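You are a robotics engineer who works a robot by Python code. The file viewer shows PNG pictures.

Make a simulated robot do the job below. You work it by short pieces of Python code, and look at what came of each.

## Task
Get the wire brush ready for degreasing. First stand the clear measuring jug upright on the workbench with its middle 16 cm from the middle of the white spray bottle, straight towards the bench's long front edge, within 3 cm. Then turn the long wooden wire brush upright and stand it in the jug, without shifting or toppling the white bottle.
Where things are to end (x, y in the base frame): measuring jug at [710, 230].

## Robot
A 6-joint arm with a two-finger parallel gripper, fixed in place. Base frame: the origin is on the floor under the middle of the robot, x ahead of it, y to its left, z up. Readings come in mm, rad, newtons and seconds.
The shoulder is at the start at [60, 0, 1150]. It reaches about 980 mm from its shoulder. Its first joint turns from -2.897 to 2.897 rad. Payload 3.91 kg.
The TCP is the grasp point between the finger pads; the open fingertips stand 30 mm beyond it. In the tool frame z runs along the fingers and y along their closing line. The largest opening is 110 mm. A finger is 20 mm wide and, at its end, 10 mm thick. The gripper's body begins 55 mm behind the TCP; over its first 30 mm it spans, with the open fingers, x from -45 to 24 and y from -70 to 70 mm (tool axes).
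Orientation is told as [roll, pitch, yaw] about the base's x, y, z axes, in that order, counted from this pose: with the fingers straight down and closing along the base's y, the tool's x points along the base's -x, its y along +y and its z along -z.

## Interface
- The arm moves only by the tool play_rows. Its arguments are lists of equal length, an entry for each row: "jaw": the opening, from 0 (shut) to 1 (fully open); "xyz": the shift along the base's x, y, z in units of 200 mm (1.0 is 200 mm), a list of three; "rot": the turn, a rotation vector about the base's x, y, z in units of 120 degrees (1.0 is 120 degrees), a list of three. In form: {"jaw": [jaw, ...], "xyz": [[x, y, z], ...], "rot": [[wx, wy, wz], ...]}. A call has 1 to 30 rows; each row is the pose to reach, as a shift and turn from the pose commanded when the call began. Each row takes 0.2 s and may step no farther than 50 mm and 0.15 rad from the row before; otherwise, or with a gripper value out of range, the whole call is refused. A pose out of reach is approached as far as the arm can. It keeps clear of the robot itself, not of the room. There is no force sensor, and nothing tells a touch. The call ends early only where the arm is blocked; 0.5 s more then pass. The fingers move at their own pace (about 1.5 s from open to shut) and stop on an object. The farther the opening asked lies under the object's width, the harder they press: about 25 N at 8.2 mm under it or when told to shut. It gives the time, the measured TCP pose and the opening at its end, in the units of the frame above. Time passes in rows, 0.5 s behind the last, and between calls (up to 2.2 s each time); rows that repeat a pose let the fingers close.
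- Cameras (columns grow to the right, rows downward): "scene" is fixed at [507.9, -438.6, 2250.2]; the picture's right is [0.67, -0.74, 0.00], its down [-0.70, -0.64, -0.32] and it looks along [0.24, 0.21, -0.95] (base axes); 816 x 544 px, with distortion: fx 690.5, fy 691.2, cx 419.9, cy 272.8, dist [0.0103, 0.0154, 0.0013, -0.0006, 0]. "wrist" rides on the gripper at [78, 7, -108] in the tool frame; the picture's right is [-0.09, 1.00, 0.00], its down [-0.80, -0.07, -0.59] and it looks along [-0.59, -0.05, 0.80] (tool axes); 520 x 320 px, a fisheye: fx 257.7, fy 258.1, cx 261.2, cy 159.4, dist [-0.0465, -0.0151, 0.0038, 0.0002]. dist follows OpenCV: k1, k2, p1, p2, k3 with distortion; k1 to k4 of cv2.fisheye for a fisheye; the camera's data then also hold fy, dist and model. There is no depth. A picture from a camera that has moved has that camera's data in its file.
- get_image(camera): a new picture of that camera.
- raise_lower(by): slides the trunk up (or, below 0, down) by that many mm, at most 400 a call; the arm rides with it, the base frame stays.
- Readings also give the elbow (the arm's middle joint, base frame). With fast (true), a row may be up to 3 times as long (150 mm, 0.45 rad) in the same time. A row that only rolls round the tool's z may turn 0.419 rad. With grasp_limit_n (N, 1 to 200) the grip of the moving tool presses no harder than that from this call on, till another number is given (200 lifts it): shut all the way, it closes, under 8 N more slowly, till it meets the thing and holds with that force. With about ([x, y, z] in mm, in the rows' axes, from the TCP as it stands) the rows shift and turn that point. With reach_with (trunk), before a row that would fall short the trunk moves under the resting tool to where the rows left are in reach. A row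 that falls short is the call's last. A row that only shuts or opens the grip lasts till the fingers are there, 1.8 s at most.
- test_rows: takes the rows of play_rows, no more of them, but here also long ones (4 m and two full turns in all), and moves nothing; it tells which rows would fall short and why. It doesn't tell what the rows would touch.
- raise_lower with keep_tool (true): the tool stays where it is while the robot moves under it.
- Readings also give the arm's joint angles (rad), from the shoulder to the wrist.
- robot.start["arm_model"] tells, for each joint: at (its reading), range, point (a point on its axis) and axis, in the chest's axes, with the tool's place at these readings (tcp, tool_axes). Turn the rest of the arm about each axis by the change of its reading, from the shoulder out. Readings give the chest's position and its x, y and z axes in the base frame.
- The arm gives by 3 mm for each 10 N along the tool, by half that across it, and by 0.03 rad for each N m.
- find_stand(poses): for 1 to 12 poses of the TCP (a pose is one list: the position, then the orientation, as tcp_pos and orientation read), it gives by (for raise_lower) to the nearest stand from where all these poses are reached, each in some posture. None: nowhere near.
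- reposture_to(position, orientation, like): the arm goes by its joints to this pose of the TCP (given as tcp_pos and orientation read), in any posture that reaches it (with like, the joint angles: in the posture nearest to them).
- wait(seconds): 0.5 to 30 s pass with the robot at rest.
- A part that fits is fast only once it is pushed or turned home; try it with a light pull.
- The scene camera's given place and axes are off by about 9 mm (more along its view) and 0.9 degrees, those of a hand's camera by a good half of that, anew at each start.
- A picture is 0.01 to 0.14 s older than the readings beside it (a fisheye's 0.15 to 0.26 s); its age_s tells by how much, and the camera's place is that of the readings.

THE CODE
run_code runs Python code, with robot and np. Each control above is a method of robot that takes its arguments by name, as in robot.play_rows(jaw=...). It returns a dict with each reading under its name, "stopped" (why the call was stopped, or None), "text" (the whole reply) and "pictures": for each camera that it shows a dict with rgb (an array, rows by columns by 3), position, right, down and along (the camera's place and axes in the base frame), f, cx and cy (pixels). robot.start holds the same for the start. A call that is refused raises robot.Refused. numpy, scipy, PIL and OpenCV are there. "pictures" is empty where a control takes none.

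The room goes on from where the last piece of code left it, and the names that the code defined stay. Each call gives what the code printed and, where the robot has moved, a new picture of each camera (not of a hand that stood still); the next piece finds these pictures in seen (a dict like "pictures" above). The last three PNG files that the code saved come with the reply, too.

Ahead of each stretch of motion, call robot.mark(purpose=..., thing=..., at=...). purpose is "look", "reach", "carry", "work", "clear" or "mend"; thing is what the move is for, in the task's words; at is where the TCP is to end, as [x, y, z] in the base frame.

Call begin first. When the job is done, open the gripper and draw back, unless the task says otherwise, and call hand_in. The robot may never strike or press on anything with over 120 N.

Request:
begin()

```text
The code runs in /workdir/runs/start0.
clock: 0.0
tcp_pos: [291.7, -299.2, 1257.2]
orientation: [0.0, 0.001, 0.001]
grip_width: 110.0
joint angles: [0.909, -0.049, 0.0, 1.967, 0.0, 1.225, -0.909]
elbow: [73.0, -16.0, 1549.0]
trunk travel left (down, up): [-575.0, 35.0]
chest position: [-0.4, -1.1, 1148.8]
chest axes: [[1.0, 0.0001, 0.0], [-0.0001, 1.0, 0.0], [0.0, 0.0, 1.0]]
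at 0 s; pictures: scene, wrist
```

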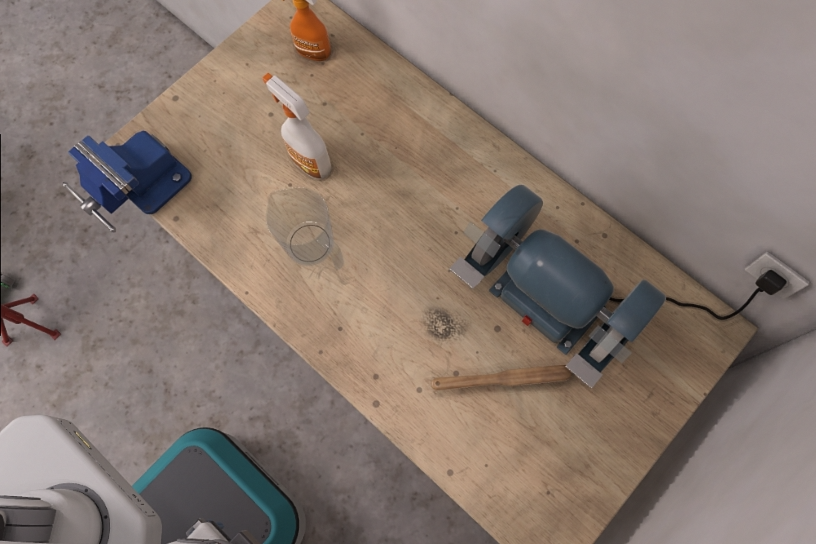

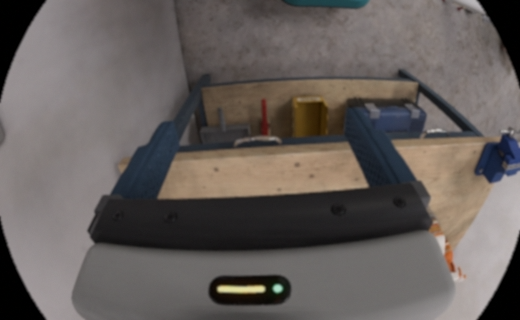

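```python
import numpy as np, cv2
from PIL import Image
s=robot.start
for k,v in s.items():
    if k!='pictures': print(k,':',v)
for c,p in s['pictures'].items():
    print(c,{k:v for k,v in p.items() if k!='rgb'})
sc=s['pictures']['scene']['rgb']
def crop(img,x0,y0,x1,y1,k,name):
    Image.fromarray(img[y0:y1,x0:x1]).resize(((x1-x0)*k,(y1-y0)*k),Image.BICUBIC).save(name)
crop(sc,240,50,380,300,5,'a.png')
crop(sc,410,290,630,430,6,'b.png')
crop(s['pictures']['wrist']['rgb'],0,0,520,320,3,'c.png')
```

```text
stopped : None
text : clock: 0.0
tcp_pos: [291.7, -299.2, 1257.2]
orientation: [0.0, 0.001, 0.001]
grip_width: 110.0
joint angles: [0.909, -0.049, 0.0, 1.967, 0.0, 1.225, -0.909]
elbow: [73.0, -16.0, 1549.0]
trunk travel left (down, up): [-575.0, 35.0]
chest position: [-0.4, -1.1, 1148.8]
chest axes: [[1.0, 0.0001, 0.0], [-0.0001, 1.0, 0.0], [0.0, 0.0, 1.0]]
clock : 0.0
tcp_pos : [291.7, -299.2, 1257.2]
orientation : [0.0, 0.001, 0.001]
grip_width : 110.0
joint angles : [0.909, -0.049, 0.0, 1.967, 0.0, 1.225, -0.909]
elbow : [73.0, -16.0, 1549.0]
trunk travel left (down, up) : [-575.0, 35.0]
chest position : [-0.4, -1.1, 1148.8]
chest axes : [[1.0, 0.0001, 0.0], [-0.0001, 1.0, 0.0], [0.0, 0.0, 1.0]]
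arm_model : {'at': [0.90914, -0.04957, 0.0, 1.96664, 0.0, 1.22452, -0.90897], 'range': [[-2.86234, 2.86234], [-1.46608, 2.05949], [0.0, 0.0], [0.03491, 2.56563], [-2.86234, 2.86234], [-2.00713, 2.00713], [-3.00197, 3.00197]], 'point': [[60.0, 0.0, -159.8], [60.0, 0.0, 0.2], [56.3, 4.7, 120.0], [71.0, -14.1, 401.5], [147.3, -112.1, 396.9], [292.7, -298.8, 311.6], [292.7, -298.8, 241.6]], 'axis': [[0.0, 0.0, -1.0], [0.789, 0.6145, 0.0], [0.0, 0.0, 0.0], [0.789, 0.6145, 0.0], [0.578, -0.7422, -0.3393], [0.7889, 0.6145, -0.0001], [0.0, -0.0001, -1.0]], 'slides': [False, False, False, False, False, False, False], 'tcp': [292.7, -298.9, 106.6], 'tool_axes': [[-1.0, 0.0001, 0.0], [0.0001, 1.0, -0.0001], [0.0, -0.0001, -1.0]]}
scene {'position': array([ 507.9, -438.6, 2250.2]), 'right': array([ 0.6717, -0.7408,  0.    ]), 'down': array([-0.7022, -0.6367, -0.3187]), 'along': array([ 0.2361,  0.214 , -0.9479]), 'f': 690.5, 'cx': 419.9, 'cy': 272.8, 'fy': 691.2, 'dist': array([ 0.0103,  0.0154,  0.0013, -0.0006,  0.    ]), 'model': 'radial', 'age_s': 0.081}
wrist {'position': array([ 216.3, -291.2, 1365.5]), 'right': array([ 0.0882,  0.9961, -0.0027]), 'down': array([ 0.803 , -0.0695,  0.592 ]), 'along': array([ 0.5895, -0.0543, -0.8059]), 'f': 257.7, 'cx': 261.2, 'cy': 159.4, 'fy': 258.1, 'dist': array([-0.0465, -0.0151,  0.0038,  0.0002]), 'model': 'fisheye', 'age_s': 0.205}
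at 0 s; pictures: a.png, b.png, c.png
```

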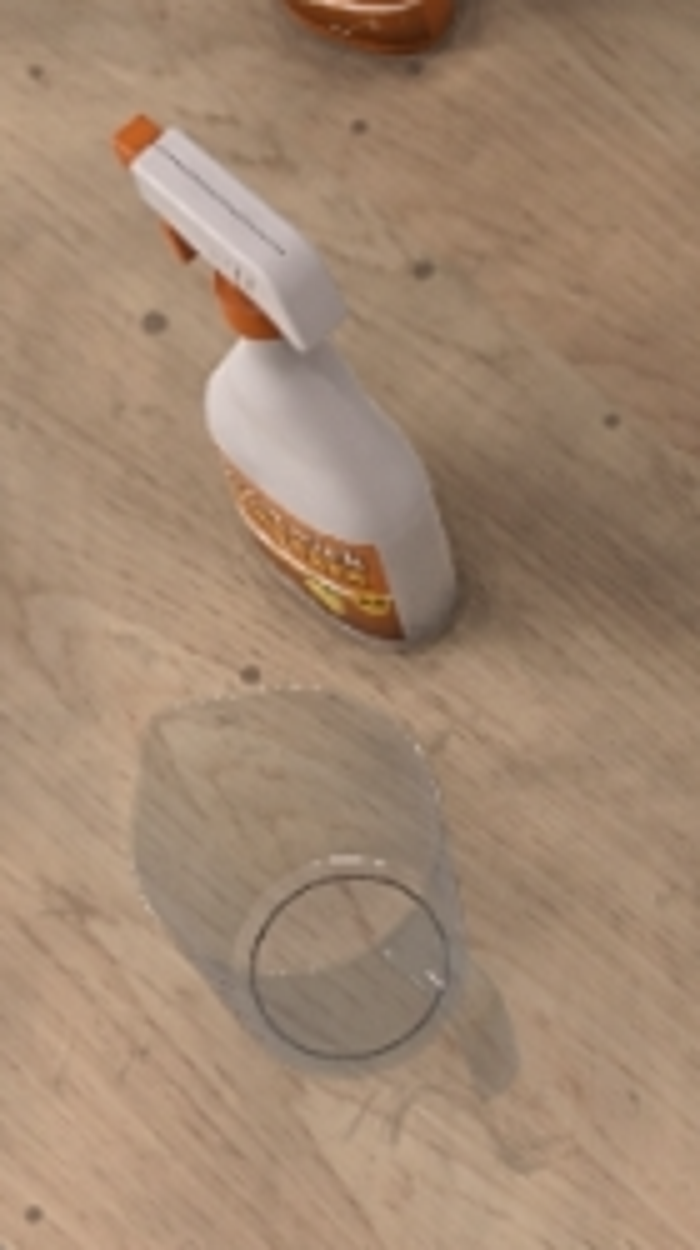

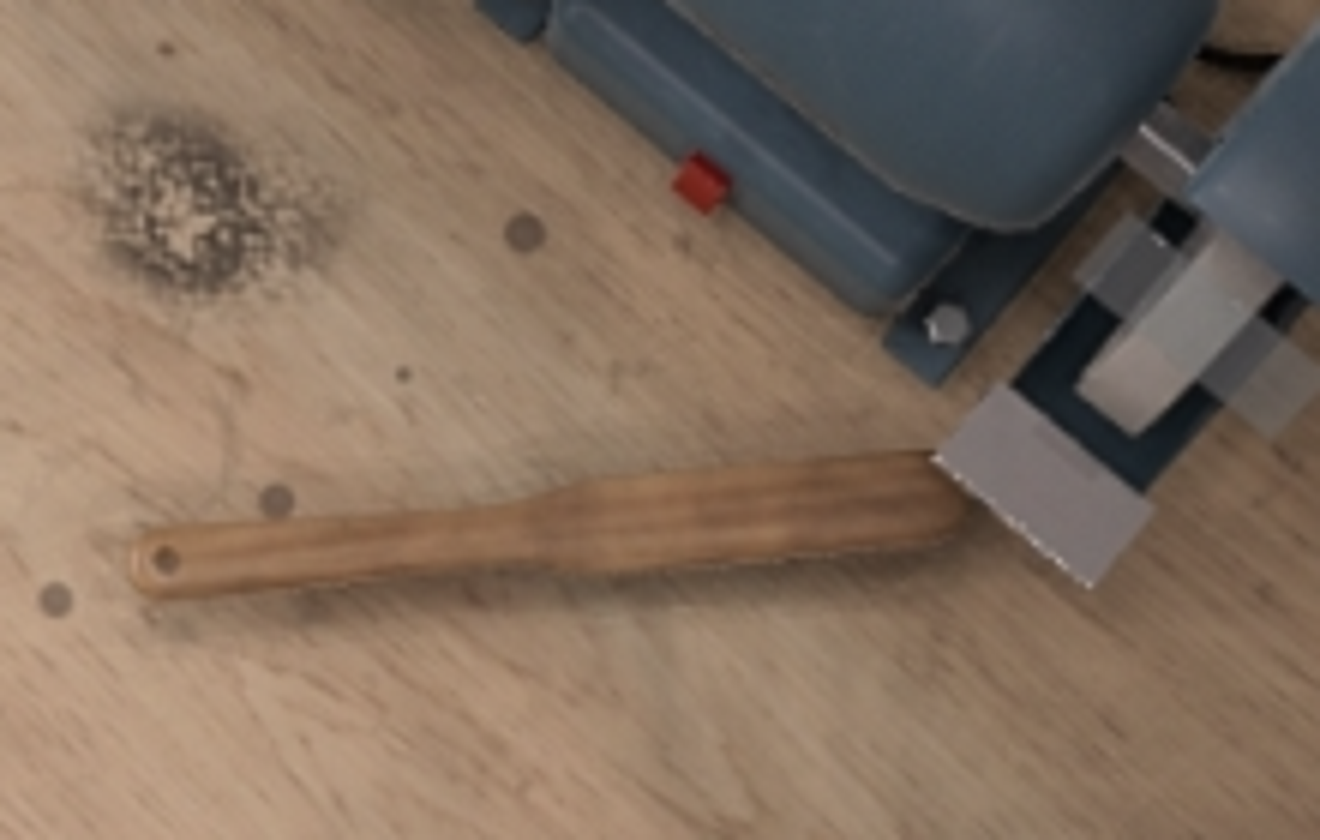

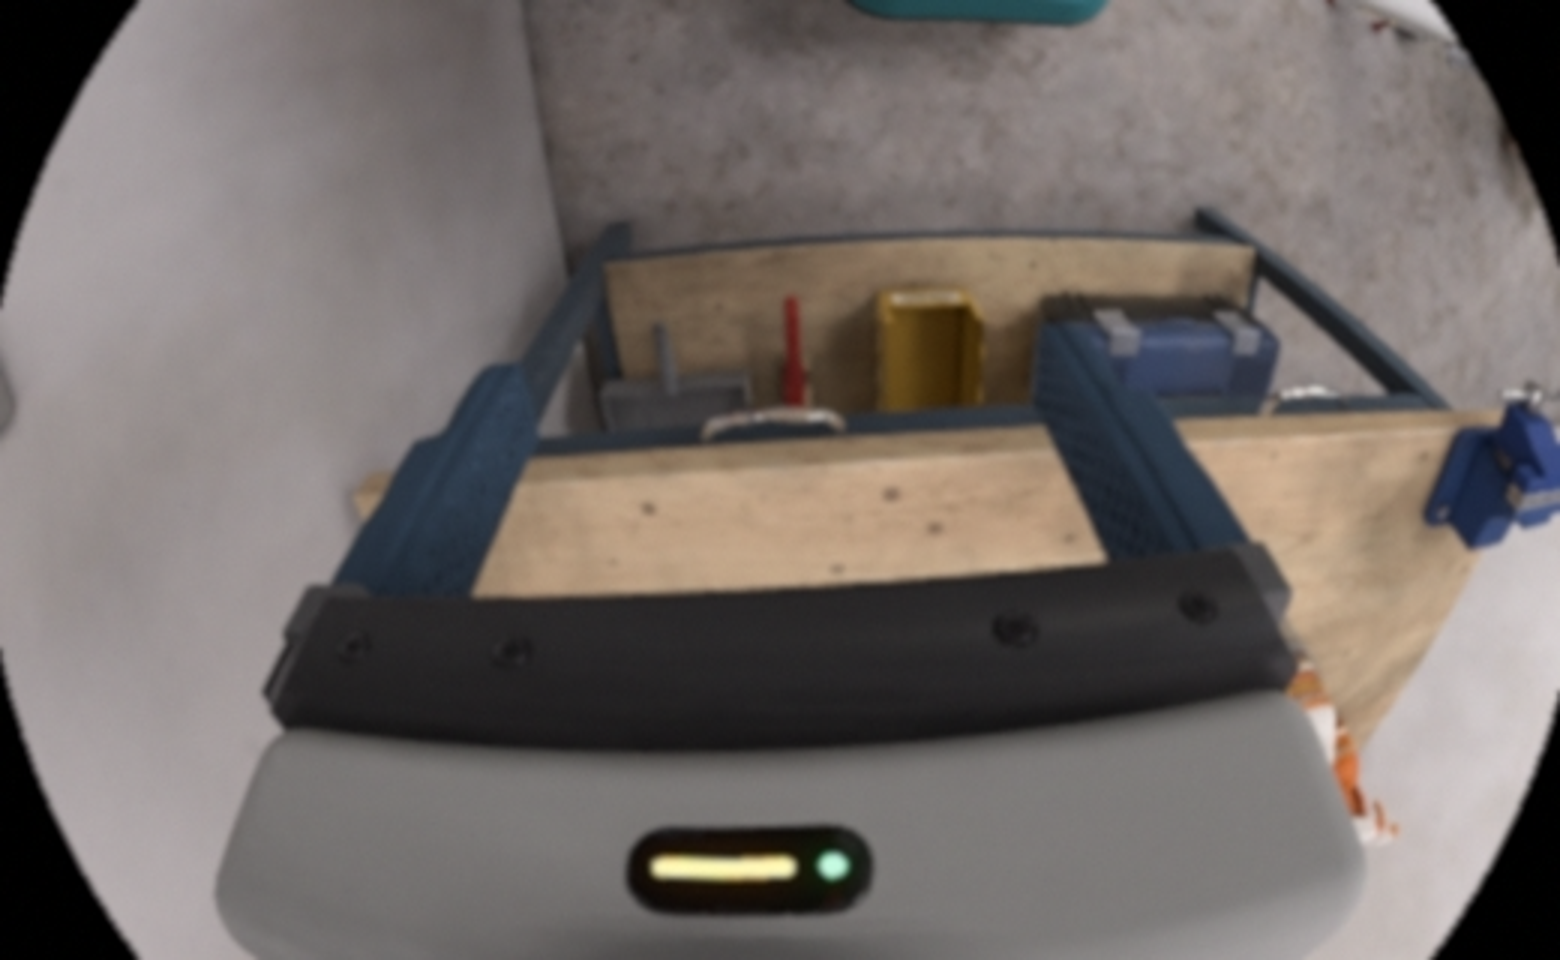

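```python
from scipy.spatial.transform import Rotation as Rot
def Kof(p): return np.array([[p['f'],0,p['cx']],[0,p['fy'],p['cy']],[0,0,1.]])
def Rc(p): return np.array([p['right'],p['down'],p['along']],float).T
def ray(p,u,v):
    pt=np.array([[[u,v]]],float)
    if p['model']=='fisheye': n=cv2.fisheye.undistortPoints(pt,Kof(p),np.array(p['dist'],float))[0,0]
    else: n=cv2.undistortPoints(pt,Kof(p),np.array(p['dist'],float))[0,0]
    d=Rc(p)@np.array([n[0],n[1],1.]); return np.array(p['position'],float),d/np.linalg.norm(d)
def onz(p,u,v,z):
    o,d=ray(p,u,v); return o+d*(z-o[2])/d[2]
def proj(p,P):
    P=np.atleast_2d(np.array(P,float)); c=(P-p['position'])@Rc(p)
    if p['model']=='fisheye':
        r=np.hypot(c[:,0],c[:,1]); th=np.arctan2(r,c[:,2]); k=p['dist']
        td=th*(1+k[0]*th**2+k[1]*th**4+k[2]*th**6+k[3]*th**8)
        return np.stack([p['f']*td*c[:,0]/r+p['cx'],p['fy']*td*c[:,1]/r+p['cy']],1)
    return cv2.projectPoints(c,np.zeros(3),np.zeros(3),Kof(p),np.array(p['dist'],float))[0][:,0]
def tri(rs):
    A=np.zeros((3,3));b=np.zeros(3)
    for o,d in rs:
        M=np.eye(3)-np.outer(d,d);A+=M;b+=M@o
    X=np.linalg.solve(A,b)
    return X,[float(np.linalg.norm(np.cross(X-o,d))) for o,d in rs]
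np.set_printoptions(precision=1,suppress=True)
S0=s['pictures']['scene'];W0=s['pictures']['wrist']
for a,b in [((450,472),(216,169.5)),((377,404),(297,164.5)),((419,390),(311.5,176)),((492,468),(204,187)),((456,373),(311.5,176))]:
    print(a,b,tri([ray(S0,*a),ray(W0,*b)]))
crop(sc,330,330,630,544,4,'a.png')
```

```text
(450, 472) (216, 169.5) (array([ 592.3, -438.6,  879. ]), [2.0017623212756495, 2.001762321275467])
(377, 404) (297, 164.5) (array([ 591.3, -245. ,  882.3]), [4.675520878585623, 4.675520878585631])
(419, 390) (311.5, 176) (array([ 667.4, -242.4,  841.2]), [45.583548115973905, 45.5835481159739])
(492, 468) (204, 187) (array([ 654.4, -489.9,  869.2]), [6.030423351594733, 6.030423351594991])
(456, 373) (311.5, 176) (array([ 756. , -246. ,  744.2]), [67.19127795680615, 67.19127795680616])
at 0 s; pictures: a.png
```

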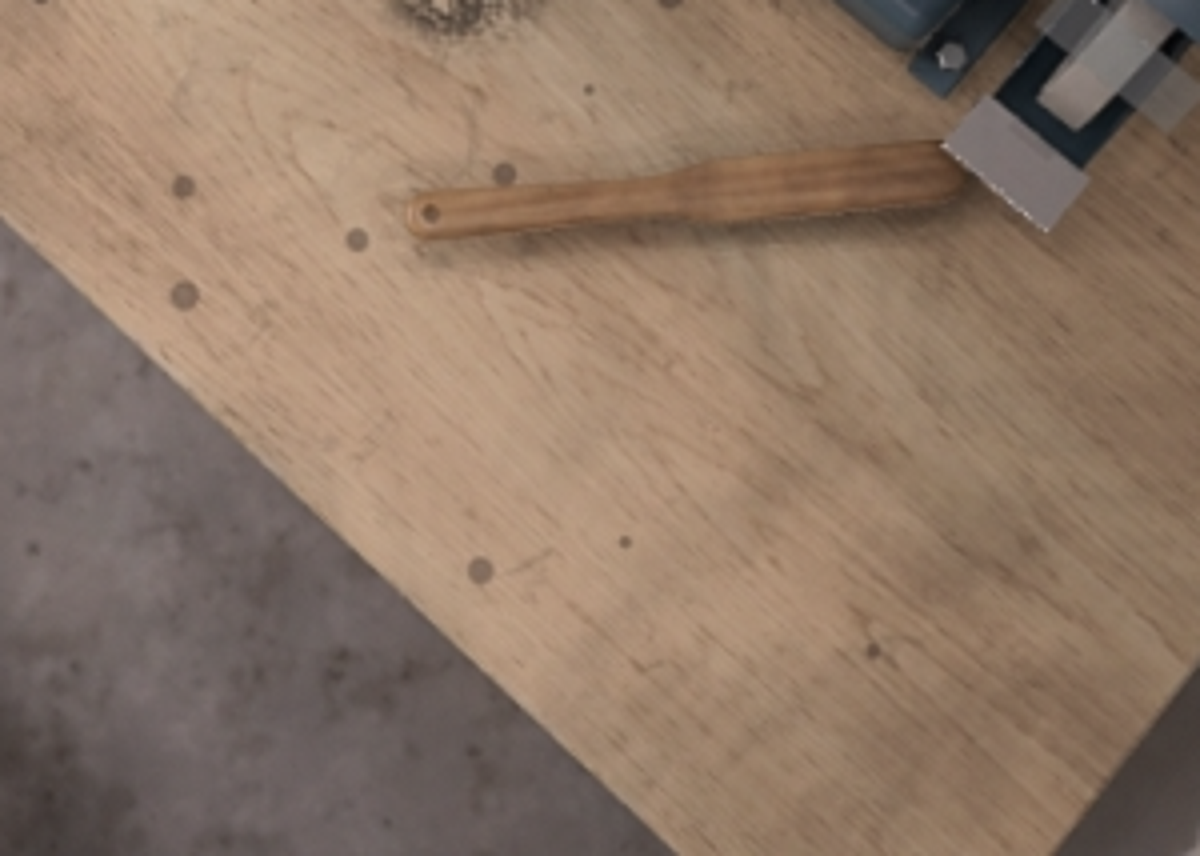

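```python
pairs=[((450.1,472.6),(216,169.5)),((376,403.8),(297,164.5)),((375.8,376.6),(311.5,176)),((419.2,389.9),(279,189.7)),((486.2,465.4),(204.5,187))]
for a,b in pairs:
    print(a,b,tri([ray(S0,*a),ray(W0,*b)]))
for Z in (880,900):
    print('Z',Z)
    for n,(u,v) in dict(jugbase=(310,243.2),jl=(290.2,243.2),jr=(330,243.2),bottle=(311,163),bh=(431.5,384),hole=(437.8,383.3),neck=(500,379),bt=(571,372),e1=(330,384),e2=(499,543),e3=(160,222),c1=(757,325),c2=(595,543),c3=(104,140)).items(): print(n,onz(S0,u,v,Z))
for z in (1000,1020,1040,1060,1080): print(z,[onz(S0,u,v,z) for u,v in [(296.5,217),(266.8,216),(327.5,213),(270,193),(340,262)]])
print(proj(S0,[[710,230,880],[870,230,880]]))
```

```text
(450.1, 472.6) (216, 169.5) (array([ 591.8, -439. ,  879.4]), [2.534524417674983, 2.5345244176749637])
(376, 403.8) (297, 164.5) (array([ 590.1, -244.3,  884. ]), [3.848199452877962, 3.848199452877871])
(375.8, 376.6) (311.5, 176) (array([ 628.4, -207.9,  885.3]), [3.450461950487351, 3.450461950487303])
(419.2, 389.9) (279, 189.7) (array([ 667.3, -289.7,  884.1]), [3.0006781183673388, 3.000678118367415])
(486.2, 465.4) (204.5, 187) (array([ 648.2, -481.7,  878. ]), [2.278530883397224, 2.278530883397318])
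Z 880
jugbase [741.6  88.1 880. ]
jl [713.4 119.2 880. ]
jr [770.1  56.7 880. ]
bottle [877.1 221.  880. ]
bh [ 692.4 -302.5  880. ]
hole [ 701.8 -310.9  880. ]
neck [ 791.3 -396.8  880. ]
bt [ 897.3 -492.7  880. ]
e1 [ 557.2 -153.3  880. ]
e2 [ 558.2 -590.3  880. ]
e3 [560.5 360.3 880. ]
c1 [1227.7 -712.7  880. ]
c2 [ 677.4 -721.2  880. ]
c3 [607.8 602.4 880. ]
Z 900
jugbase [738.2  80.4 900. ]
jl [710.4 111.1 900. ]
jr [766.2  49.4 900. ]
bottle [871.7 211.4 900. ]
bh [ 689.7 -304.5  900. ]
hole [ 699.  -312.7  900. ]
neck [ 787.2 -397.5  900. ]
bt [ 891.6 -491.9  900. ]
e1 [ 556.5 -157.5  900. ]
e2 [ 557.5 -588.1  900. ]
e3 [559.7 348.6 900. ]
c1 [1217.2 -708.7  900. ]
c2 [ 674.9 -717.1  900. ]
c3 [606.3 587.2 900. ]
1000 [array([ 742.2,  100.6, 1000. ]), array([ 704.6,  145.3, 1000. ]), array([ 789.1,   61.6, 1000. ]), array([ 743.2,  176.4, 1000. ]), array([ 732.5,  -28. , 1000. ])]
1020 [array([ 738.5,   92. , 1020. ]), array([ 701.4,  135.9, 1020. ]), array([ 784.6,   53.6, 1020. ]), array([ 739.4,  166.6, 1020. ]), array([ 728.9,  -34.6, 1020. ])]
1040 [array([ 734.7,   83.4, 1040. ]), array([ 698.3,  126.6, 1040. ]), array([ 780.1,   45.6, 1040. ]), array([ 735.7,  156.7, 1040. ]), array([ 725.3,  -41.2, 1040. ])]
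1060 [array([ 731. ,   74.7, 1060. ]), array([ 695.1,  117.2, 1060. ]), array([ 775.6,   37.6, 1060. ]), array([ 731.9,  146.9, 1060. ]), array([ 721.7,  -47.7, 1060. ])]
1080 [array([ 727.2,   66.1, 1080. ]), array([ 692. ,  107.9, 1080. ]), array([ 771.1,   29.6, 1080. ]), array([ 728.1,  137.1, 1080. ]), array([ 718.1,  -54.3, 1080. ])]
[[253.1 212.1]
 [305.9 162.7]]
at 0 s; pictures: none, as the robot has not moved
```

```python
ims=[]
for i in range(8):
    r=robot.get_image(camera='scene'); ims.append(r['pictures']['scene']['rgb'].astype(float))
avg=np.mean(ims,0)
def enh(img,x0,y0,x1,y1,k,name,lo=1,hi=99):
    c=img[y0:y1,x0:x1].astype(float)
    a=np.percentile(c,lo,axis=(0,1));b=np.percentile(c,hi,axis=(0,1))
    c=np.clip((c-a)/(b-a),0,1)*255
    out=cv2.resize(c.astype(np.uint8),None,fx=k,fy=k,interpolation=cv2.INTER_CUBIC)
    if name: Image.fromarray(out).save(name)
    return out
enh(avg,255,175,365,295,9,'a.png')
rb=(avg[...,0]-avg[...,2])/(avg.sum(2)+1)
enh(np.dstack([rb]*3),255,175,365,295,9,'b.png')
enh(avg,420,345,610,410,8,'c.png')
```

```text
at 0 s; pictures: a.png, b.png, c.png
```

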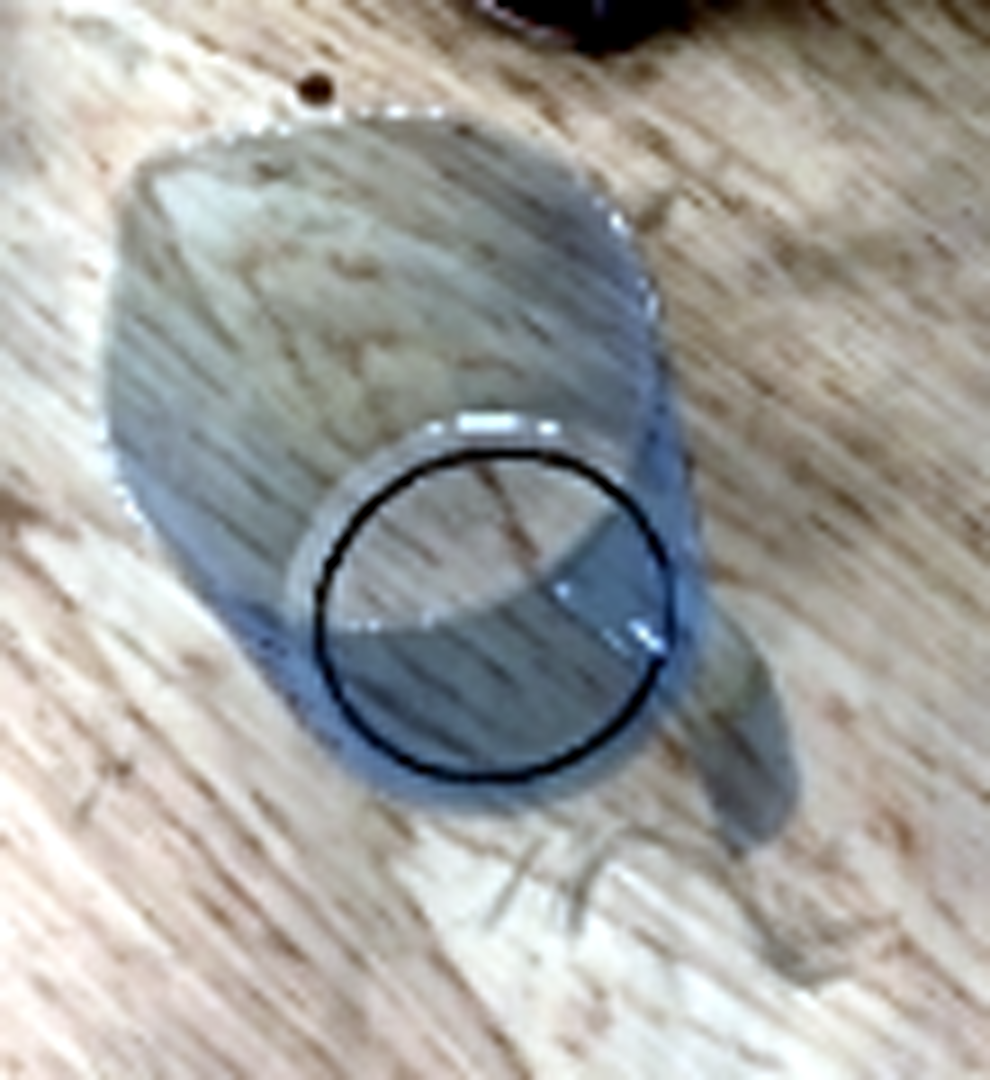

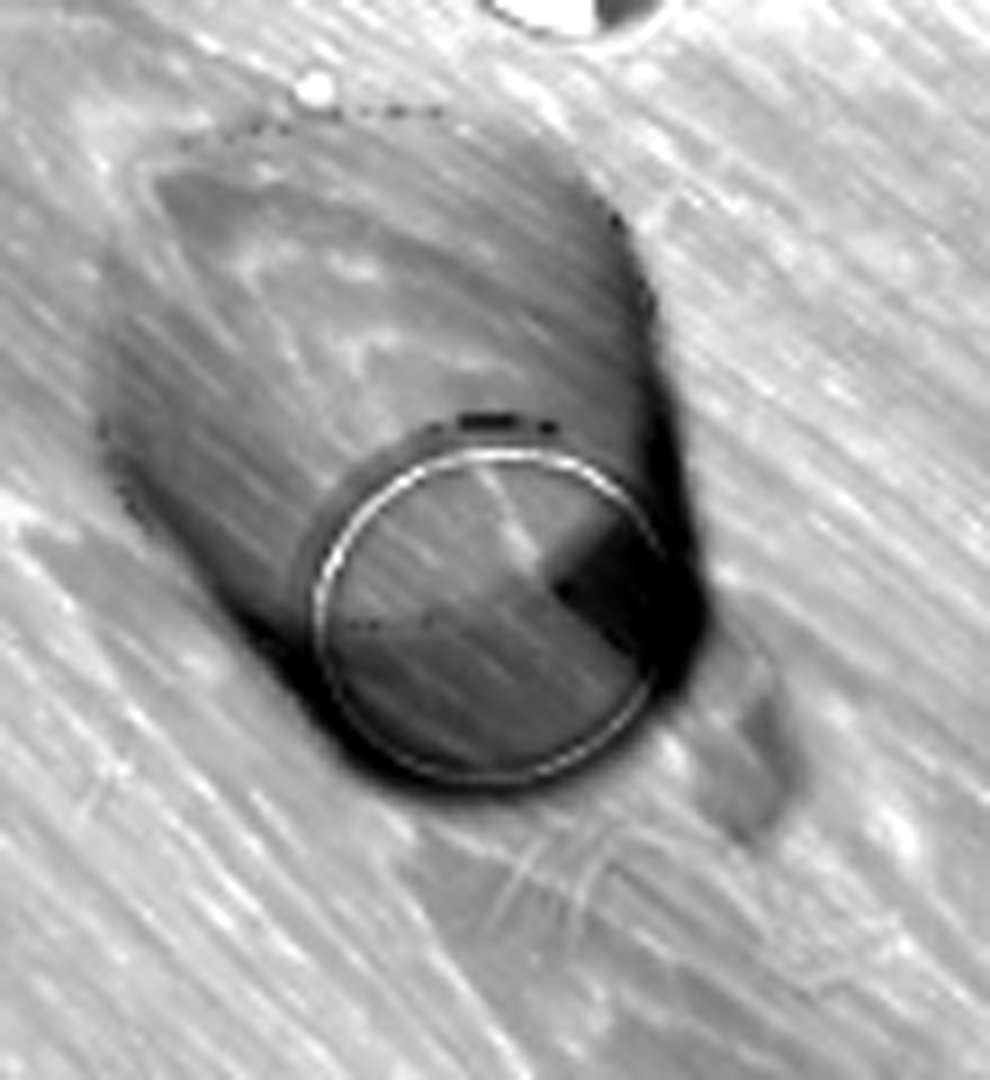

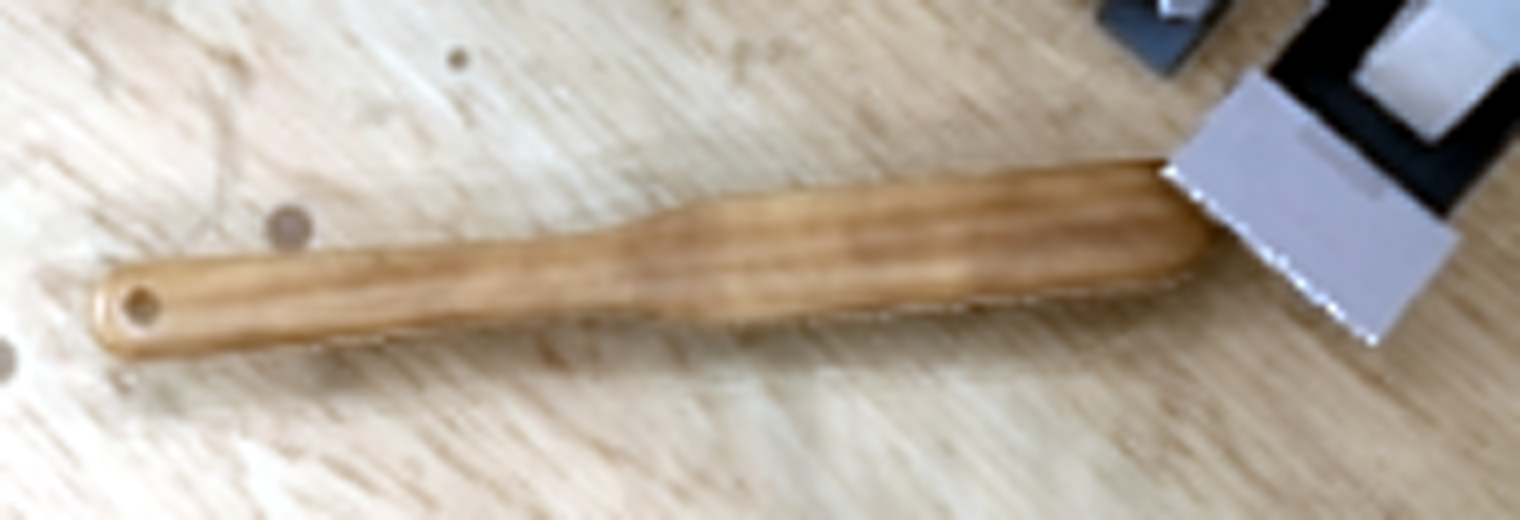

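```python
from scipy.optimize import least_squares
def cp(x,y,x0,y0,k): return (x0+(x+.5)/k-.5,y0+(y+.5)/k-.5)
def circ(P):
    P=np.array(P)[:,:2]
    r=least_squares(lambda a:np.linalg.norm(P-a[:2],axis=1)-a[2],[*P.mean(0),50]); return r.x,np.abs(r.fun).max()
rim=[(440,113),(540,150),(615,220),(652,300),(650,410),(615,515),(540,578),(430,622),(355,628),(125,500),(105,420)]
ring=[(320,620),(500,453),(672,610),(490,780),(370,510),(620,500),(620,725),(365,735)]
print('ring',circ([onz(S0,*cp(*p,255,175,9),882) for p in ring]))
base=[(285,600),(490,420),(490,812),(360,470),(660,730),(380,790)]
print('base',circ([onz(S0,*cp(*p,255,175,9),882) for p in base]))
for z in (1000,1010,1020,1030,1040,1050): print(z,circ([onz(S0,*cp(*p,255,175,9),z) for p in rim]), 'spout',onz(S0,*cp(140,165,255,175,9),z),'h',[onz(S0,*cp(*p,255,175,9),z-5) for p in [(550,580),(615,520),(680,715),(740,620)]])
for z in (900,915,925):
    print(z,[onz(S0,*cp(*p,420,345,8),z) for p in [(95,312),(140,307),(130,265),(135,358),(400,247),(402,333),(600,232),(603,318),(720,198),(725,322),(1100,162),(1105,287),(1215,220)]])
```

```text
ring (array([740.9,  88.3,  41.2]), np.float64(0.4659068857343769))
base (array([741. ,  88.9,  49.6]), np.float64(0.4177213142830851))
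1000 (array([745. , 102.5,  61.2]), np.float64(1.7599612542651215)) spout [ 743.5  176.4 1000. ] h [array([735.6,  41.9, 995. ]), array([754.9,  41.4, 995. ]), array([732.3,  -0.8, 995. ]), array([756.6,   5. , 995. ])]
1010 (array([743.1,  98.2,  60.7]), np.float64(1.745883816041001)) spout [ 741.6  171.5 1010. ] h [array([ 733.7,   38.1, 1005. ]), array([ 753. ,   37.5, 1005. ]), array([ 730.5,   -4.2, 1005. ]), array([ 754.6,    1.5, 1005. ])]
1020 (array([741.2,  93.8,  60.2]), np.float64(1.7318063784669988)) spout [ 739.7  166.6 1020. ] h [array([ 731.9,   34.3, 1015. ]), array([ 751. ,   33.7, 1015. ]), array([ 728.7,   -7.7, 1015. ]), array([ 752.6,   -2.1, 1015. ])]
1030 (array([739.3,  89.5,  59.7]), np.float64(1.7177289390322983)) spout [ 737.9  161.7 1030. ] h [array([ 730.1,   30.5, 1025. ]), array([ 749. ,   29.9, 1025. ]), array([ 726.9,  -11.2, 1025. ]), array([ 750.6,   -5.6, 1025. ])]
1040 (array([737.4,  85.2,  59.3]), np.float64(1.7036515044472864)) spout [ 736.   156.7 1040. ] h [array([ 728.3,   26.6, 1035. ]), array([ 747.1,   26.1, 1035. ]), array([ 725.1,  -14.7, 1035. ]), array([ 748.6,   -9.2, 1035. ])]
1050 (array([735.5,  80.8,  58.8]), np.float64(1.689574065282514)) spout [ 734.1  151.8 1050. ] h [array([ 726.5,   22.8, 1045. ]), array([ 745.1,   22.2, 1045. ]), array([ 723.3,  -18.2, 1045. ]), array([ 746.6,  -12.7, 1045. ])]
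900 [array([ 690.2, -303.9,  900. ]), array([ 698.5, -311.2,  900. ]), array([ 704.6, -302.5,  900. ]), array([ 688.5, -318.6,  900. ]), array([ 752.4, -348.7,  900. ]), array([ 736.8, -362.8,  900. ]), array([ 788.2, -382.7,  900. ]), array([ 772.6, -396.8,  900. ]), array([ 814.5, -399.1,  900. ]), array([ 791.9, -419.5,  900. ]), array([ 884.3, -462.8,  900. ]), array([ 861. , -482.9,  900. ]), array([ 892.1, -492.6,  900. ])]
915 [array([ 688.2, -305.4,  915. ]), array([ 696.4, -312.6,  915. ]), array([ 702.4, -304.1,  915. ]), array([ 686.4, -319.9,  915. ]), array([ 749.7, -349.7,  915. ]), array([ 734.3, -363.7,  915. ]), array([ 785.1, -383.3,  915. ]), array([ 769.6, -397.3,  915. ]), array([ 811.1, -399.5,  915. ]), array([ 788.7, -419.7,  915. ]), array([ 880.2, -462.5,  915. ]), array([ 857.1, -482.4,  915. ]), array([ 887.8, -492. ,  915. ])]
925 [array([ 686.9, -306.4,  925. ]), array([ 695. , -313.6,  925. ]), array([ 700.9, -305.1,  925. ]), array([ 685.1, -320.8,  925. ]), array([ 747.9, -350.4,  925. ]), array([ 732.6, -364.2,  925. ]), array([ 783. , -383.7,  925. ]), array([ 767.7, -397.6,  925. ]), array([ 808.8, -399.8,  925. ]), array([ 786.6, -419.9,  925. ]), array([ 877.4, -462.3,  925. ]), array([ 854.5, -482.1,  925. ]), array([ 885. , -491.6,  925. ])]
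at 0 s; pictures: none, as the robot has not moved
```

```python
am=s['arm_model']; Q0=np.array(am['at']); AX=np.array(am['axis'],float); PT=np.array(am['point'],float); RNG=np.array(am['range'])
TA=np.array(am['tool_axes'],float).T; T0=np.array(am['tcp'],float)
CH=np.array(s['chest position'],float)
idx=[0,1,3,4,5,6]
def fk(q,ch=None,pts=False):
    ch=CH if ch is None else ch
    R=np.eye(3);t=np.zeros(3);J=[]
    for i in idx:
        J.append(R@PT[i]+t+ch)
        Ri=Rot.from_rotvec(AX[i]/np.linalg.norm(AX[i])*(q[i]-Q0[i])).as_matrix()
        t=t+R@(PT[i]-Ri@PT[i]);R=R@Ri
    return (R@T0+t+ch,R@TA,J) if pts else (R@T0+t+ch,R@TA)
def ik(p,R,q0,ch=None):
    def f(x):
        q=np.zeros(7);q[idx]=x;pp,RR=fk(q,ch)
        return np.r_[pp-p,200*Rot.from_matrix(RR@R.T).as_rotvec()]
    r=least_squares(f,np.array(q0)[idx]);q=np.zeros(7);q[idx]=r.x
    return q,np.linalg.norm(r.fun)
RD=np.diag([-1.,1,-1])
def Rrpy(o): return Rot.from_euler('xyz',o).as_matrix()@RD
def rpy(R): return Rot.from_matrix(R@RD.T).as_euler('xyz')
def Rz(d): return Rot.from_euler('z',d,degrees=True).as_matrix()
def Ry(d): return Rot.from_euler('y',d,degrees=True).as_matrix()
def Rx(d): return Rot.from_euler('x',d,degrees=True).as_matrix()
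def Rtool(yaw,tilt): return Rz(yaw)@Ry(-tilt)@RD   # fingers lean towards azimuth yaw by tilt
np.set_printoptions(precision=2,suppress=True)
def chain(q,poses,n=12,ch=None):
    p0,R0=fk(q,ch);out=[]
    for p1,R1 in poses:
        rv=Rot.from_matrix(R1@R0.T).as_rotvec()
        for t in np.linspace(0,1,n+1)[1:]:
            q,e=ik(p0+(np.array(p1)-p0)*t,Rot.from_rotvec(rv*t).as_matrix()@R0,q,ch);out.append(np.r_[q,e])
        p0,R0=np.array(p1,float),R1
    return np.array(out)
a=chain(Q0,[((690,60,1110),Rtool(-60,0)),((690,60,1015),Rtool(-60,0)),((660,200,1015),Rtool(-60,0)),((745,-358,917),Rtool(-43,28))],4);print(a[3::4])
qb=a[-1,:7]
for az in (30,45,60,75,90,105,120):
    Rp=Rtool(az-180,28-90)
    b=chain(qb,[((700,-320,1080),Rtool(-43,28)),((700,200,1260),Rp),((710,230,1085),Rp)],10)
    print(az,Rp[:,2],Rp[:,0],b[-1],'min',b.min(0),'max',b.max(0),'step',np.abs(np.diff(b[10:],axis=0)).max(0))
for z in (1100,1120,1140,1160): print(z,onz(S0,286,91,z),onz(S0,268,77,z),onz(S0,302,107,z))
```

```text
[[-0.1   0.68  0.    1.32  0.    1.14  1.14  0.  ]
 [-0.1   0.79  0.    1.4   0.    0.95  1.14  0.  ]
 [-0.32  0.79  0.    1.4   0.    0.95  1.37  0.  ]
 [ 0.44  1.08  0.    1.18 -0.34  0.44  0.59  0.  ]]
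30 [ 0.76  0.44 -0.47] [0.41 0.23 0.88] [-0.28  0.61  0.    1.88  2.65  0.47  0.33  0.  ] min [-0.28  0.32  0.    1.21 -0.34  0.27  0.33  0.  ] max [0.44 1.04 0.   1.89 2.65 0.79 1.42 0.  ] step [0.11 0.05 0.   0.06 0.43 0.13 0.16 0.  ]
45 [ 0.62  0.62 -0.47] [0.33 0.33 0.88] [-0.19  0.65  0.    1.82  2.08  0.6   0.67  0.  ] min [-0.19  0.37  0.    1.21 -0.34  0.44  0.54  0.  ] max [0.44 1.04 0.   1.82 2.08 0.92 1.36 0.  ] step [0.1  0.04 0.   0.06 0.27 0.11 0.12 0.  ]
60 [ 0.44  0.76 -0.47] [0.23 0.41 0.88] [-0.13  0.7   0.    1.7   1.69  0.78  0.86  0.  ] min [-0.13  0.45  0.    1.21 -0.34  0.44  0.54  0.  ] max [0.44 1.04 0.   1.7  1.69 1.07 1.34 0.  ] step [0.08 0.03 0.   0.05 0.21 0.13 0.11 0.  ]
75 [ 0.23  0.85 -0.47] [0.12 0.45 0.88] [-0.09  0.79  0.    1.53  1.41  1.    0.96  0.  ] min [-0.09  0.55  0.    1.21 -0.34  0.44  0.54  0.  ] max [0.44 1.04 0.   1.53 1.41 1.25 1.32 0.  ] step [0.06 0.03 0.   0.05 0.18 0.15 0.1  0.  ]
90 [-0.    0.88 -0.47] [-0.    0.47  0.88] [-0.08  0.89  0.    1.33  1.21  1.23  1.01  0.  ] min [-0.08  0.67  0.    1.16 -0.34  0.44  0.54  0.  ] max [0.44 1.04 0.   1.42 1.21 1.45 1.29 0.  ] step [0.06 0.03 0.   0.05 0.17 0.18 0.1  0.  ]
105 [-0.23  0.85 -0.47] [-0.12  0.45  0.88] [-0.08  1.01  0.    1.07  1.06  1.48  1.04  0.  ] min [-0.08  0.69  0.    0.95 -0.34  0.44  0.53  0.  ] max [0.44 1.04 0.   1.42 1.06 1.68 1.28 0.  ] step [0.05 0.03 0.   0.07 0.16 0.19 0.11 0.  ]
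120 [-0.44  0.76 -0.47] [-0.23  0.41  0.88] [-0.1   1.17  0.    0.74  0.96  1.76  1.06  0.  ] min [-0.1   0.7   0.    0.56 -0.34  0.44  0.52  0.  ] max [0.44 1.17 0.   1.42 1.03 1.97 1.33 0.  ] step [0.05 0.05 0.   0.1  0.19 0.21 0.15 0.  ]
1100 [ 894.76  260.1  1100.  ] [ 893.28  308.38 1100.  ] [ 890.57  212.2  1100.  ]
1120 [ 888.04  247.95 1120.  ] [ 886.58  295.39 1120.  ] [ 883.91  200.88 1120.  ]
1140 [ 881.31  235.8  1140.  ] [ 879.88  282.4  1140.  ] [ 877.26  189.57 1140.  ]
1160 [ 874.58  223.65 1160.  ] [ 873.18  269.41 1160.  ] [ 870.6   178.25 1160.  ]
at 0 s; pictures: none, as the robot has not moved
```

```python
from scipy.interpolate import CubicSpline, PchipInterpolator
from scipy.spatial.transform import RotationSpline
cmd={'p':np.array(s['tcp_pos'],float),'R':Rrpy(s['orientation']),'w':110.}
def ease(n,acc=0.3):
    t=(np.arange(2000)+.5)/2000
    v=np.minimum(1,np.minimum(t,1-t)/acc); v=0.5-0.5*np.cos(np.pi*v)*1.0; v=0.12+0.88*v
    c=np.r_[0,np.cumsum(v)];c/=c[-1]
    return np.interp(np.linspace(0,1,n+1)[1:],np.linspace(0,1,2001),c)
def timed(fn,vmax=44,wmax=0.135,acc=0.3,nmin=2):
    u=np.linspace(0,1,401);PR=[fn(x) for x in u]
    d=[max(np.linalg.norm(b[0]-a[0])/vmax,Rot.from_matrix(b[1]@a[1].T).magnitude()/wmax)+1e-9 for a,b in zip(PR[:-1],PR[1:])]
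    c=np.r_[0,np.cumsum(d)]
    n=max(nmin,int(np.ceil(c[-1])))
    while np.diff(np.r_[0,ease(n,acc)]).max()*c[-1]>1: n+=1
    return [fn(x) for x in np.interp(ease(n,acc)*c[-1],c,u)]
def bez(ctrl,t):
    P=[np.array(c,float) for c in ctrl]
    while len(P)>1: P=[a+(b-a)*t for a,b in zip(P[:-1],P[1:])]
    return P[0]
def sm(t,a=0,b=1):
    x=np.clip((t-a)/(b-a),0,1);return x*x*(3-2*x)
def slerp(R0,R1,t): return Rot.from_rotvec(Rot.from_matrix(R1@R0.T).as_rotvec()*t).as_matrix()@R0
def rows(poses,ws):
    return dict(jaw=[float(np.clip(w/110,0,1)) for w in ws],xyz=[((p-cmd['p'])/200).tolist() for p,R in poses],rot=[(Rot.from_matrix(R@cmd['R'].T).as_rotvec()/np.radians(120)).tolist() for p,R in poses])
last={}
def play(poses,ws,**kw):
    global last
    if np.isscalar(ws): ws=[ws]*len(poses)
    r=robot.play_rows(**rows(poses,ws),**kw); last=r
    print(r['text'],'| stopped',r['stopped'])
    cmd.update(p=np.array(poses[-1][0],float),R=poses[-1][1],w=ws[-1])
    print('err',np.array(r['tcp_pos'])-cmd['p'],np.degrees(Rot.from_matrix(Rrpy(r['orientation'])@cmd['R'].T).as_rotvec()))
    return r
JC=np.array([741,88.5]); er=np.array([np.cos(np.radians(210)),np.sin(np.radians(210))])
Rj=Rz(-60)@Rx(3.8)@RD
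print(Rj)
pg=np.r_[JC+er*57,1005]; pre=pg-Rj[:,2]*95
p0,R0=cmd['p'].copy(),cmd['R'].copy()
P=timed(lambda t:(bez([p0,[600,-20,1200],pre],t),slerp(R0,Rj,t)))
ws=[110+(55-110)*sm(i/(len(P)-1),0.2,0.9) for i in range(len(P))]
print(len(P),pre,robot.test_rows(**rows(P,ws))['text'])
robot.mark(purpose='reach',thing='clear measuring jug',at=pg.tolist())
r=play(P,ws)
```

```text
[[-0.5   0.86  0.06]
 [ 0.87  0.5   0.03]
 [ 0.    0.07 -1.  ]]
18 [ 686.18   56.85 1099.79] every row is in reach
clock: 4.2
tcp_pos: [688.2, 57.7, 1099.0]
orientation: [0.064, -0.001, -1.052]
grip_width: 55.1
joint angles: [-0.084, 0.658, 0.0, 1.401, 0.03, 1.026, 1.121]
elbow: [334.7, 23.3, 1446.2]
joints allow a turn about the tool's z of: [1.745, -4.014]
trunk travel left (down, up): [-575.0, 35.0]
chest position: [-0.2, -1.1, 1148.8]
chest axes: [[1.0, 0.0, -0.0002], [0.0, 1.0, 0.0], [0.0002, 0.0, 1.0]] | stopped None
err [ 2.02  0.85 -0.79] [-0.12  0.09 -0.28]
at 4 s; pictures: scene, wrist
```

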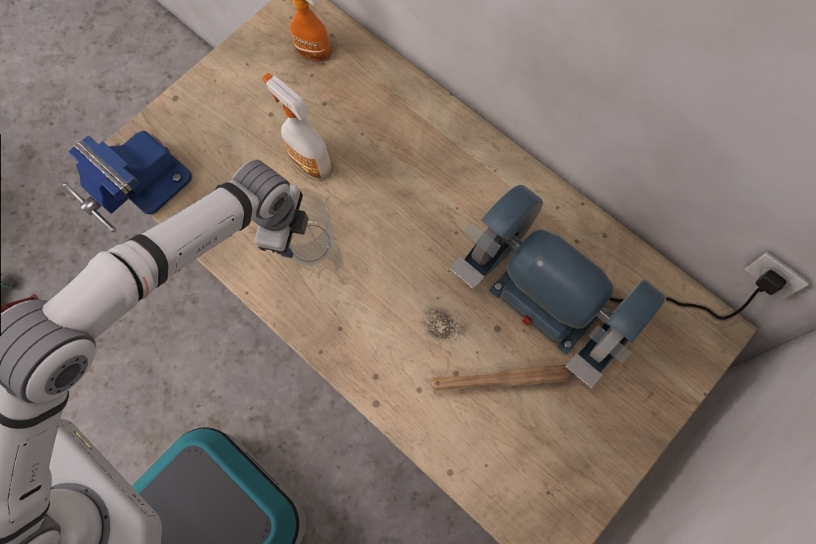

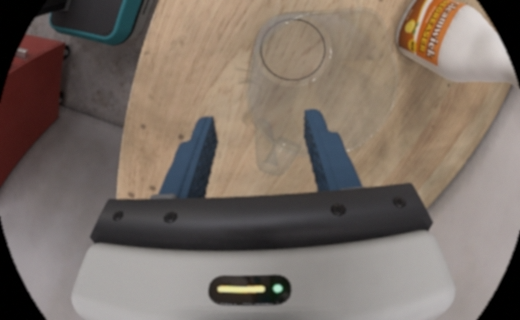

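```python
def grab(cam,n=5):
    ps=[robot.get_image(camera=cam)['pictures'][cam] for i in range(n)]
    p=dict(ps[-1]);p['rgb']=np.mean([x['rgb'].astype(float) for x in ps],0);return p
W1=grab('wrist');S1=grab('scene',3);r1=last
def ringpts(c,rad,z,n=48): 
    a=np.linspace(0,2*np.pi,n,endpoint=False);return np.c_[c[0]+rad*np.cos(a),c[1]+rad*np.sin(a),np.full(n,z)]
def show(p,box,k,name,sets=(),stretch=True):
    x0,y0,x1,y1=box
    im=enh(p['rgb'],x0,y0,x1,y1,k,None) if stretch else cv2.resize(p['rgb'][y0:y1,x0:x1].astype(np.uint8),None,fx=k,fy=k,interpolation=cv2.INTER_CUBIC)
    im=np.ascontiguousarray(im)
    for P,col in sets:
        for u,v in proj(p,P): cv2.circle(im,(int(round((u-x0+.5)*k-.5)),int(round((v-y0+.5)*k-.5))),2,col,-1)
    Image.fromarray(im).save(name)
show(W1,(220,0,420,190),6,'a.png')
show(W1,(0,0,520,220),3,'b.png',[(ringpts(JC,41.2,882),(255,0,0)),(ringpts(JC,60,1030),(0,255,0)),(np.array([[870,230,880],[710,230,880],[590.1,-244.3,884],[628.4,-207.9,885],[667.3,-289.7,884]]),(0,0,255))],False)
print({k:v for k,v in W1.items() if k!='rgb'})
```

```text
{'position': array([ 650.3,  126.3, 1207.6]), 'right': array([0.91, 0.42, 0.06]), 'down': array([ 0.3 , -0.75,  0.59]), 'along': array([ 0.29, -0.52, -0.81]), 'f': 257.7, 'cx': 261.2, 'cy': 159.4, 'fy': 258.1, 'dist': array([-0.05, -0.02,  0.  ,  0.  ]), 'model': 'fisheye', 'age_s': 0.207}
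at 4 s; pictures: a.png, b.png
```

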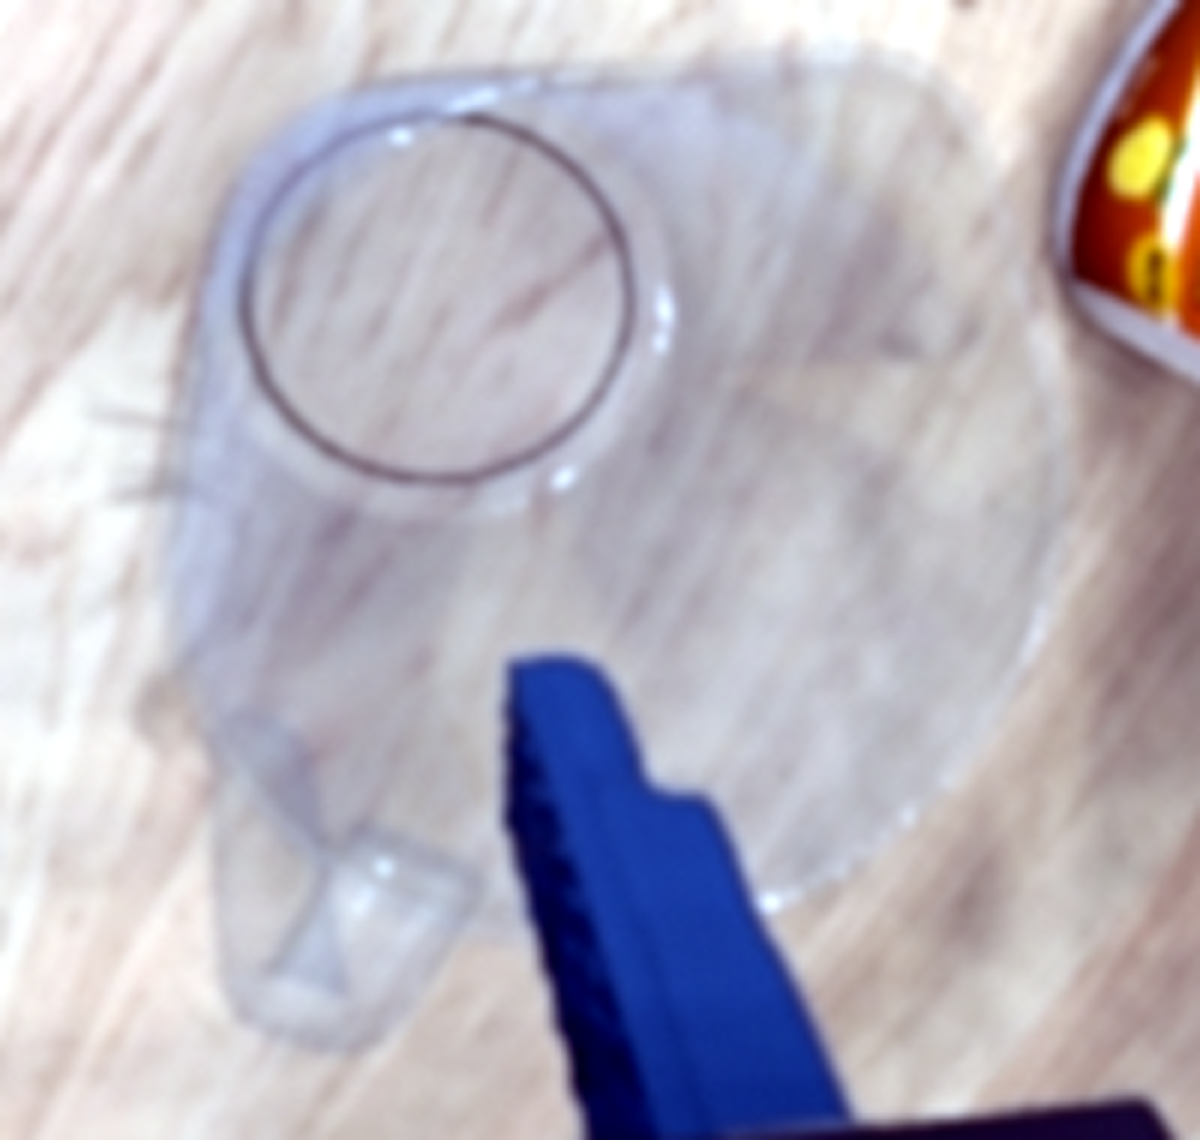

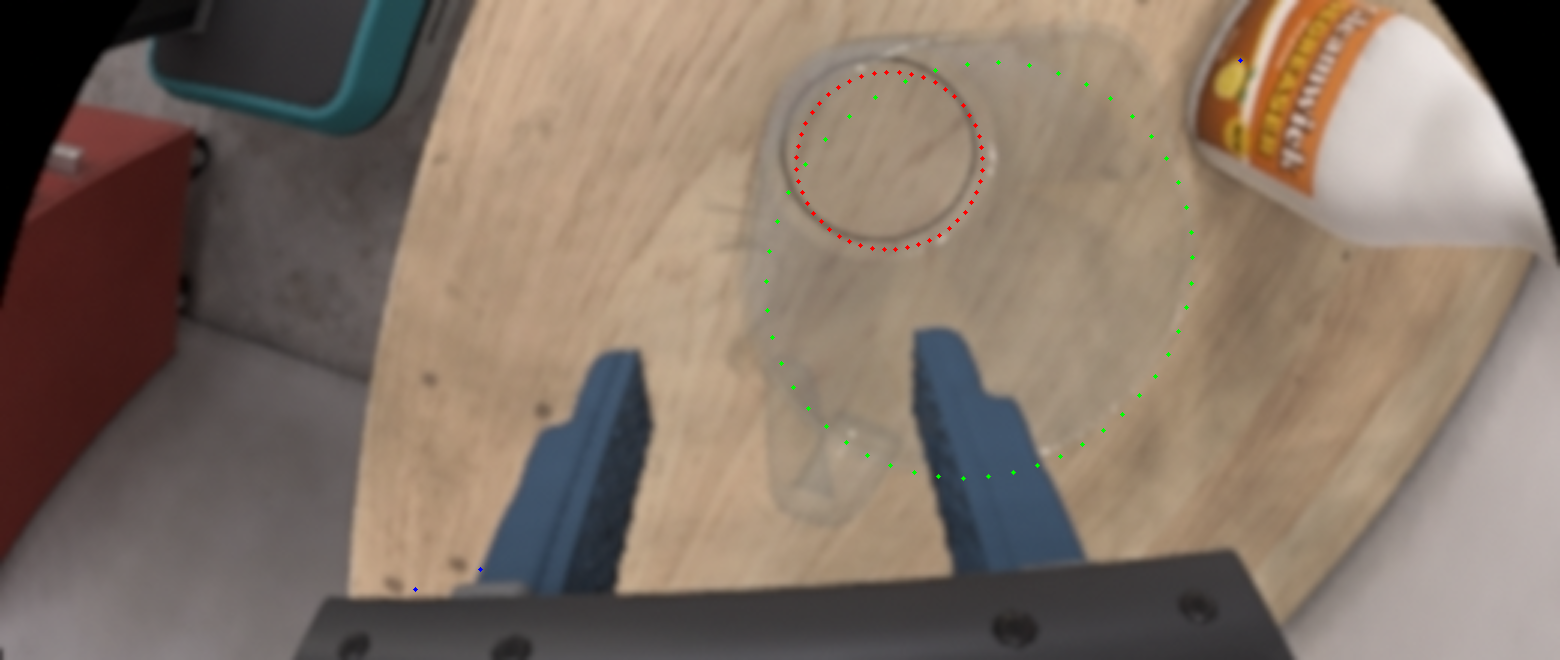

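```python
ringW=[cp(*p,220,0,6) for p in [(245,300),(440,113),(630,295),(440,480),(300,170),(575,165),(575,425),(300,428)]]
rimW=[cp(*p,220,0,6) for p in [(400,135),(470,100),(770,902),(908,820),(1035,630),(1062,450),(175,590),(215,750)]]
for z in (875,882,890): print(z,circ([onz(W1,*p,z) for p in ringW]))
for z in (1020,1030,1040): print(z,circ([onz(W1,*p,z) for p in rimW[2:]]))
def spot(p,u,v,rad=4):
    g=p['rgb'].astype(float).mean(2);u0,v0=u,v
    for it in range(4):
        ui,vi=int(round(u0)),int(round(v0));c=g[vi-rad:vi+rad+1,ui-rad:ui+rad+1]
        bg=np.median(np.r_[c[0],c[-1],c[:,0],c[:,-1]]);w=np.clip(bg-c-0.35*(bg-c.min()),0,None)
        yy,xx=np.mgrid[-rad:rad+1,-rad:rad+1];u0,v0=ui+(w*xx).sum()/w.sum(),vi+(w*yy).sum()/w.sum()
    return (u0,v0)
SA=dict(S0);SA['rgb']=avg
for uv in [(143,126),(181,136.5),(152,188),(131,194.5),(448.5,85),(380.5,1)]:
    X=onz(W1,*uv,882);print(uv,X,proj(S0,X))
Rt=Rrpy(r1['orientation']);pt=np.array(r1['tcp_pos'])
tips=[pt+Rt@np.array([x,y,30]) for x in (10,) for y in (-27.5,27.5)]
print(proj(W1,tips),cp(639,350,0,0,3),cp(510,662,220,0,6))
show(SA,(220,130,460,420),4,'a.png',[(np.array([onz(W1,*uv,882) for uv in [(143,126),(181,136.5),(152,188),(131,194.5),(448.5,85),(380.5,1)]]),(255,0,0))],False)
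```

```text
875 (array([736.03,  90.8 ,  43.21]), np.float64(0.30158017780762947))
882 (array([734.22,  91.55,  42.3 ]), np.float64(0.29523303043959004))
890 (array([732.16,  92.4 ,  41.26]), np.float64(0.2879791479653875))
1020 (array([740.53,  89.05,  65.52]), np.float64(1.092117413167415))
1030 (array([735.72,  91.04,  62.03]), np.float64(1.033902198729983))
1040 (array([730.91,  93.02,  58.53]), np.float64(0.9756869847918423))
(143, 126) [577.32 -92.91 882.  ] [[315.54 356.22]]
(181, 136.5) [639.69 -89.01 882.  ] [[335.94 332.43]]
(152, 188) [ 613.88 -213.58  882.  ] [[371.71 383.08]]
(131, 194.5) [ 574.89 -249.56  882.  ] [[371.33 410.21]]
(448.5, 85) [1005.88  187.85  882.  ] [[362.09 133.35]]
(380.5, 1) [807.64 218.15 882.  ] [[289.25 184.54]]
[[213.06 118.06]
 [303.66 110.97]] (212.66666666666666, 116.33333333333333) (304.5833333333333, 109.91666666666667)
at 4 s; pictures: a.png
```

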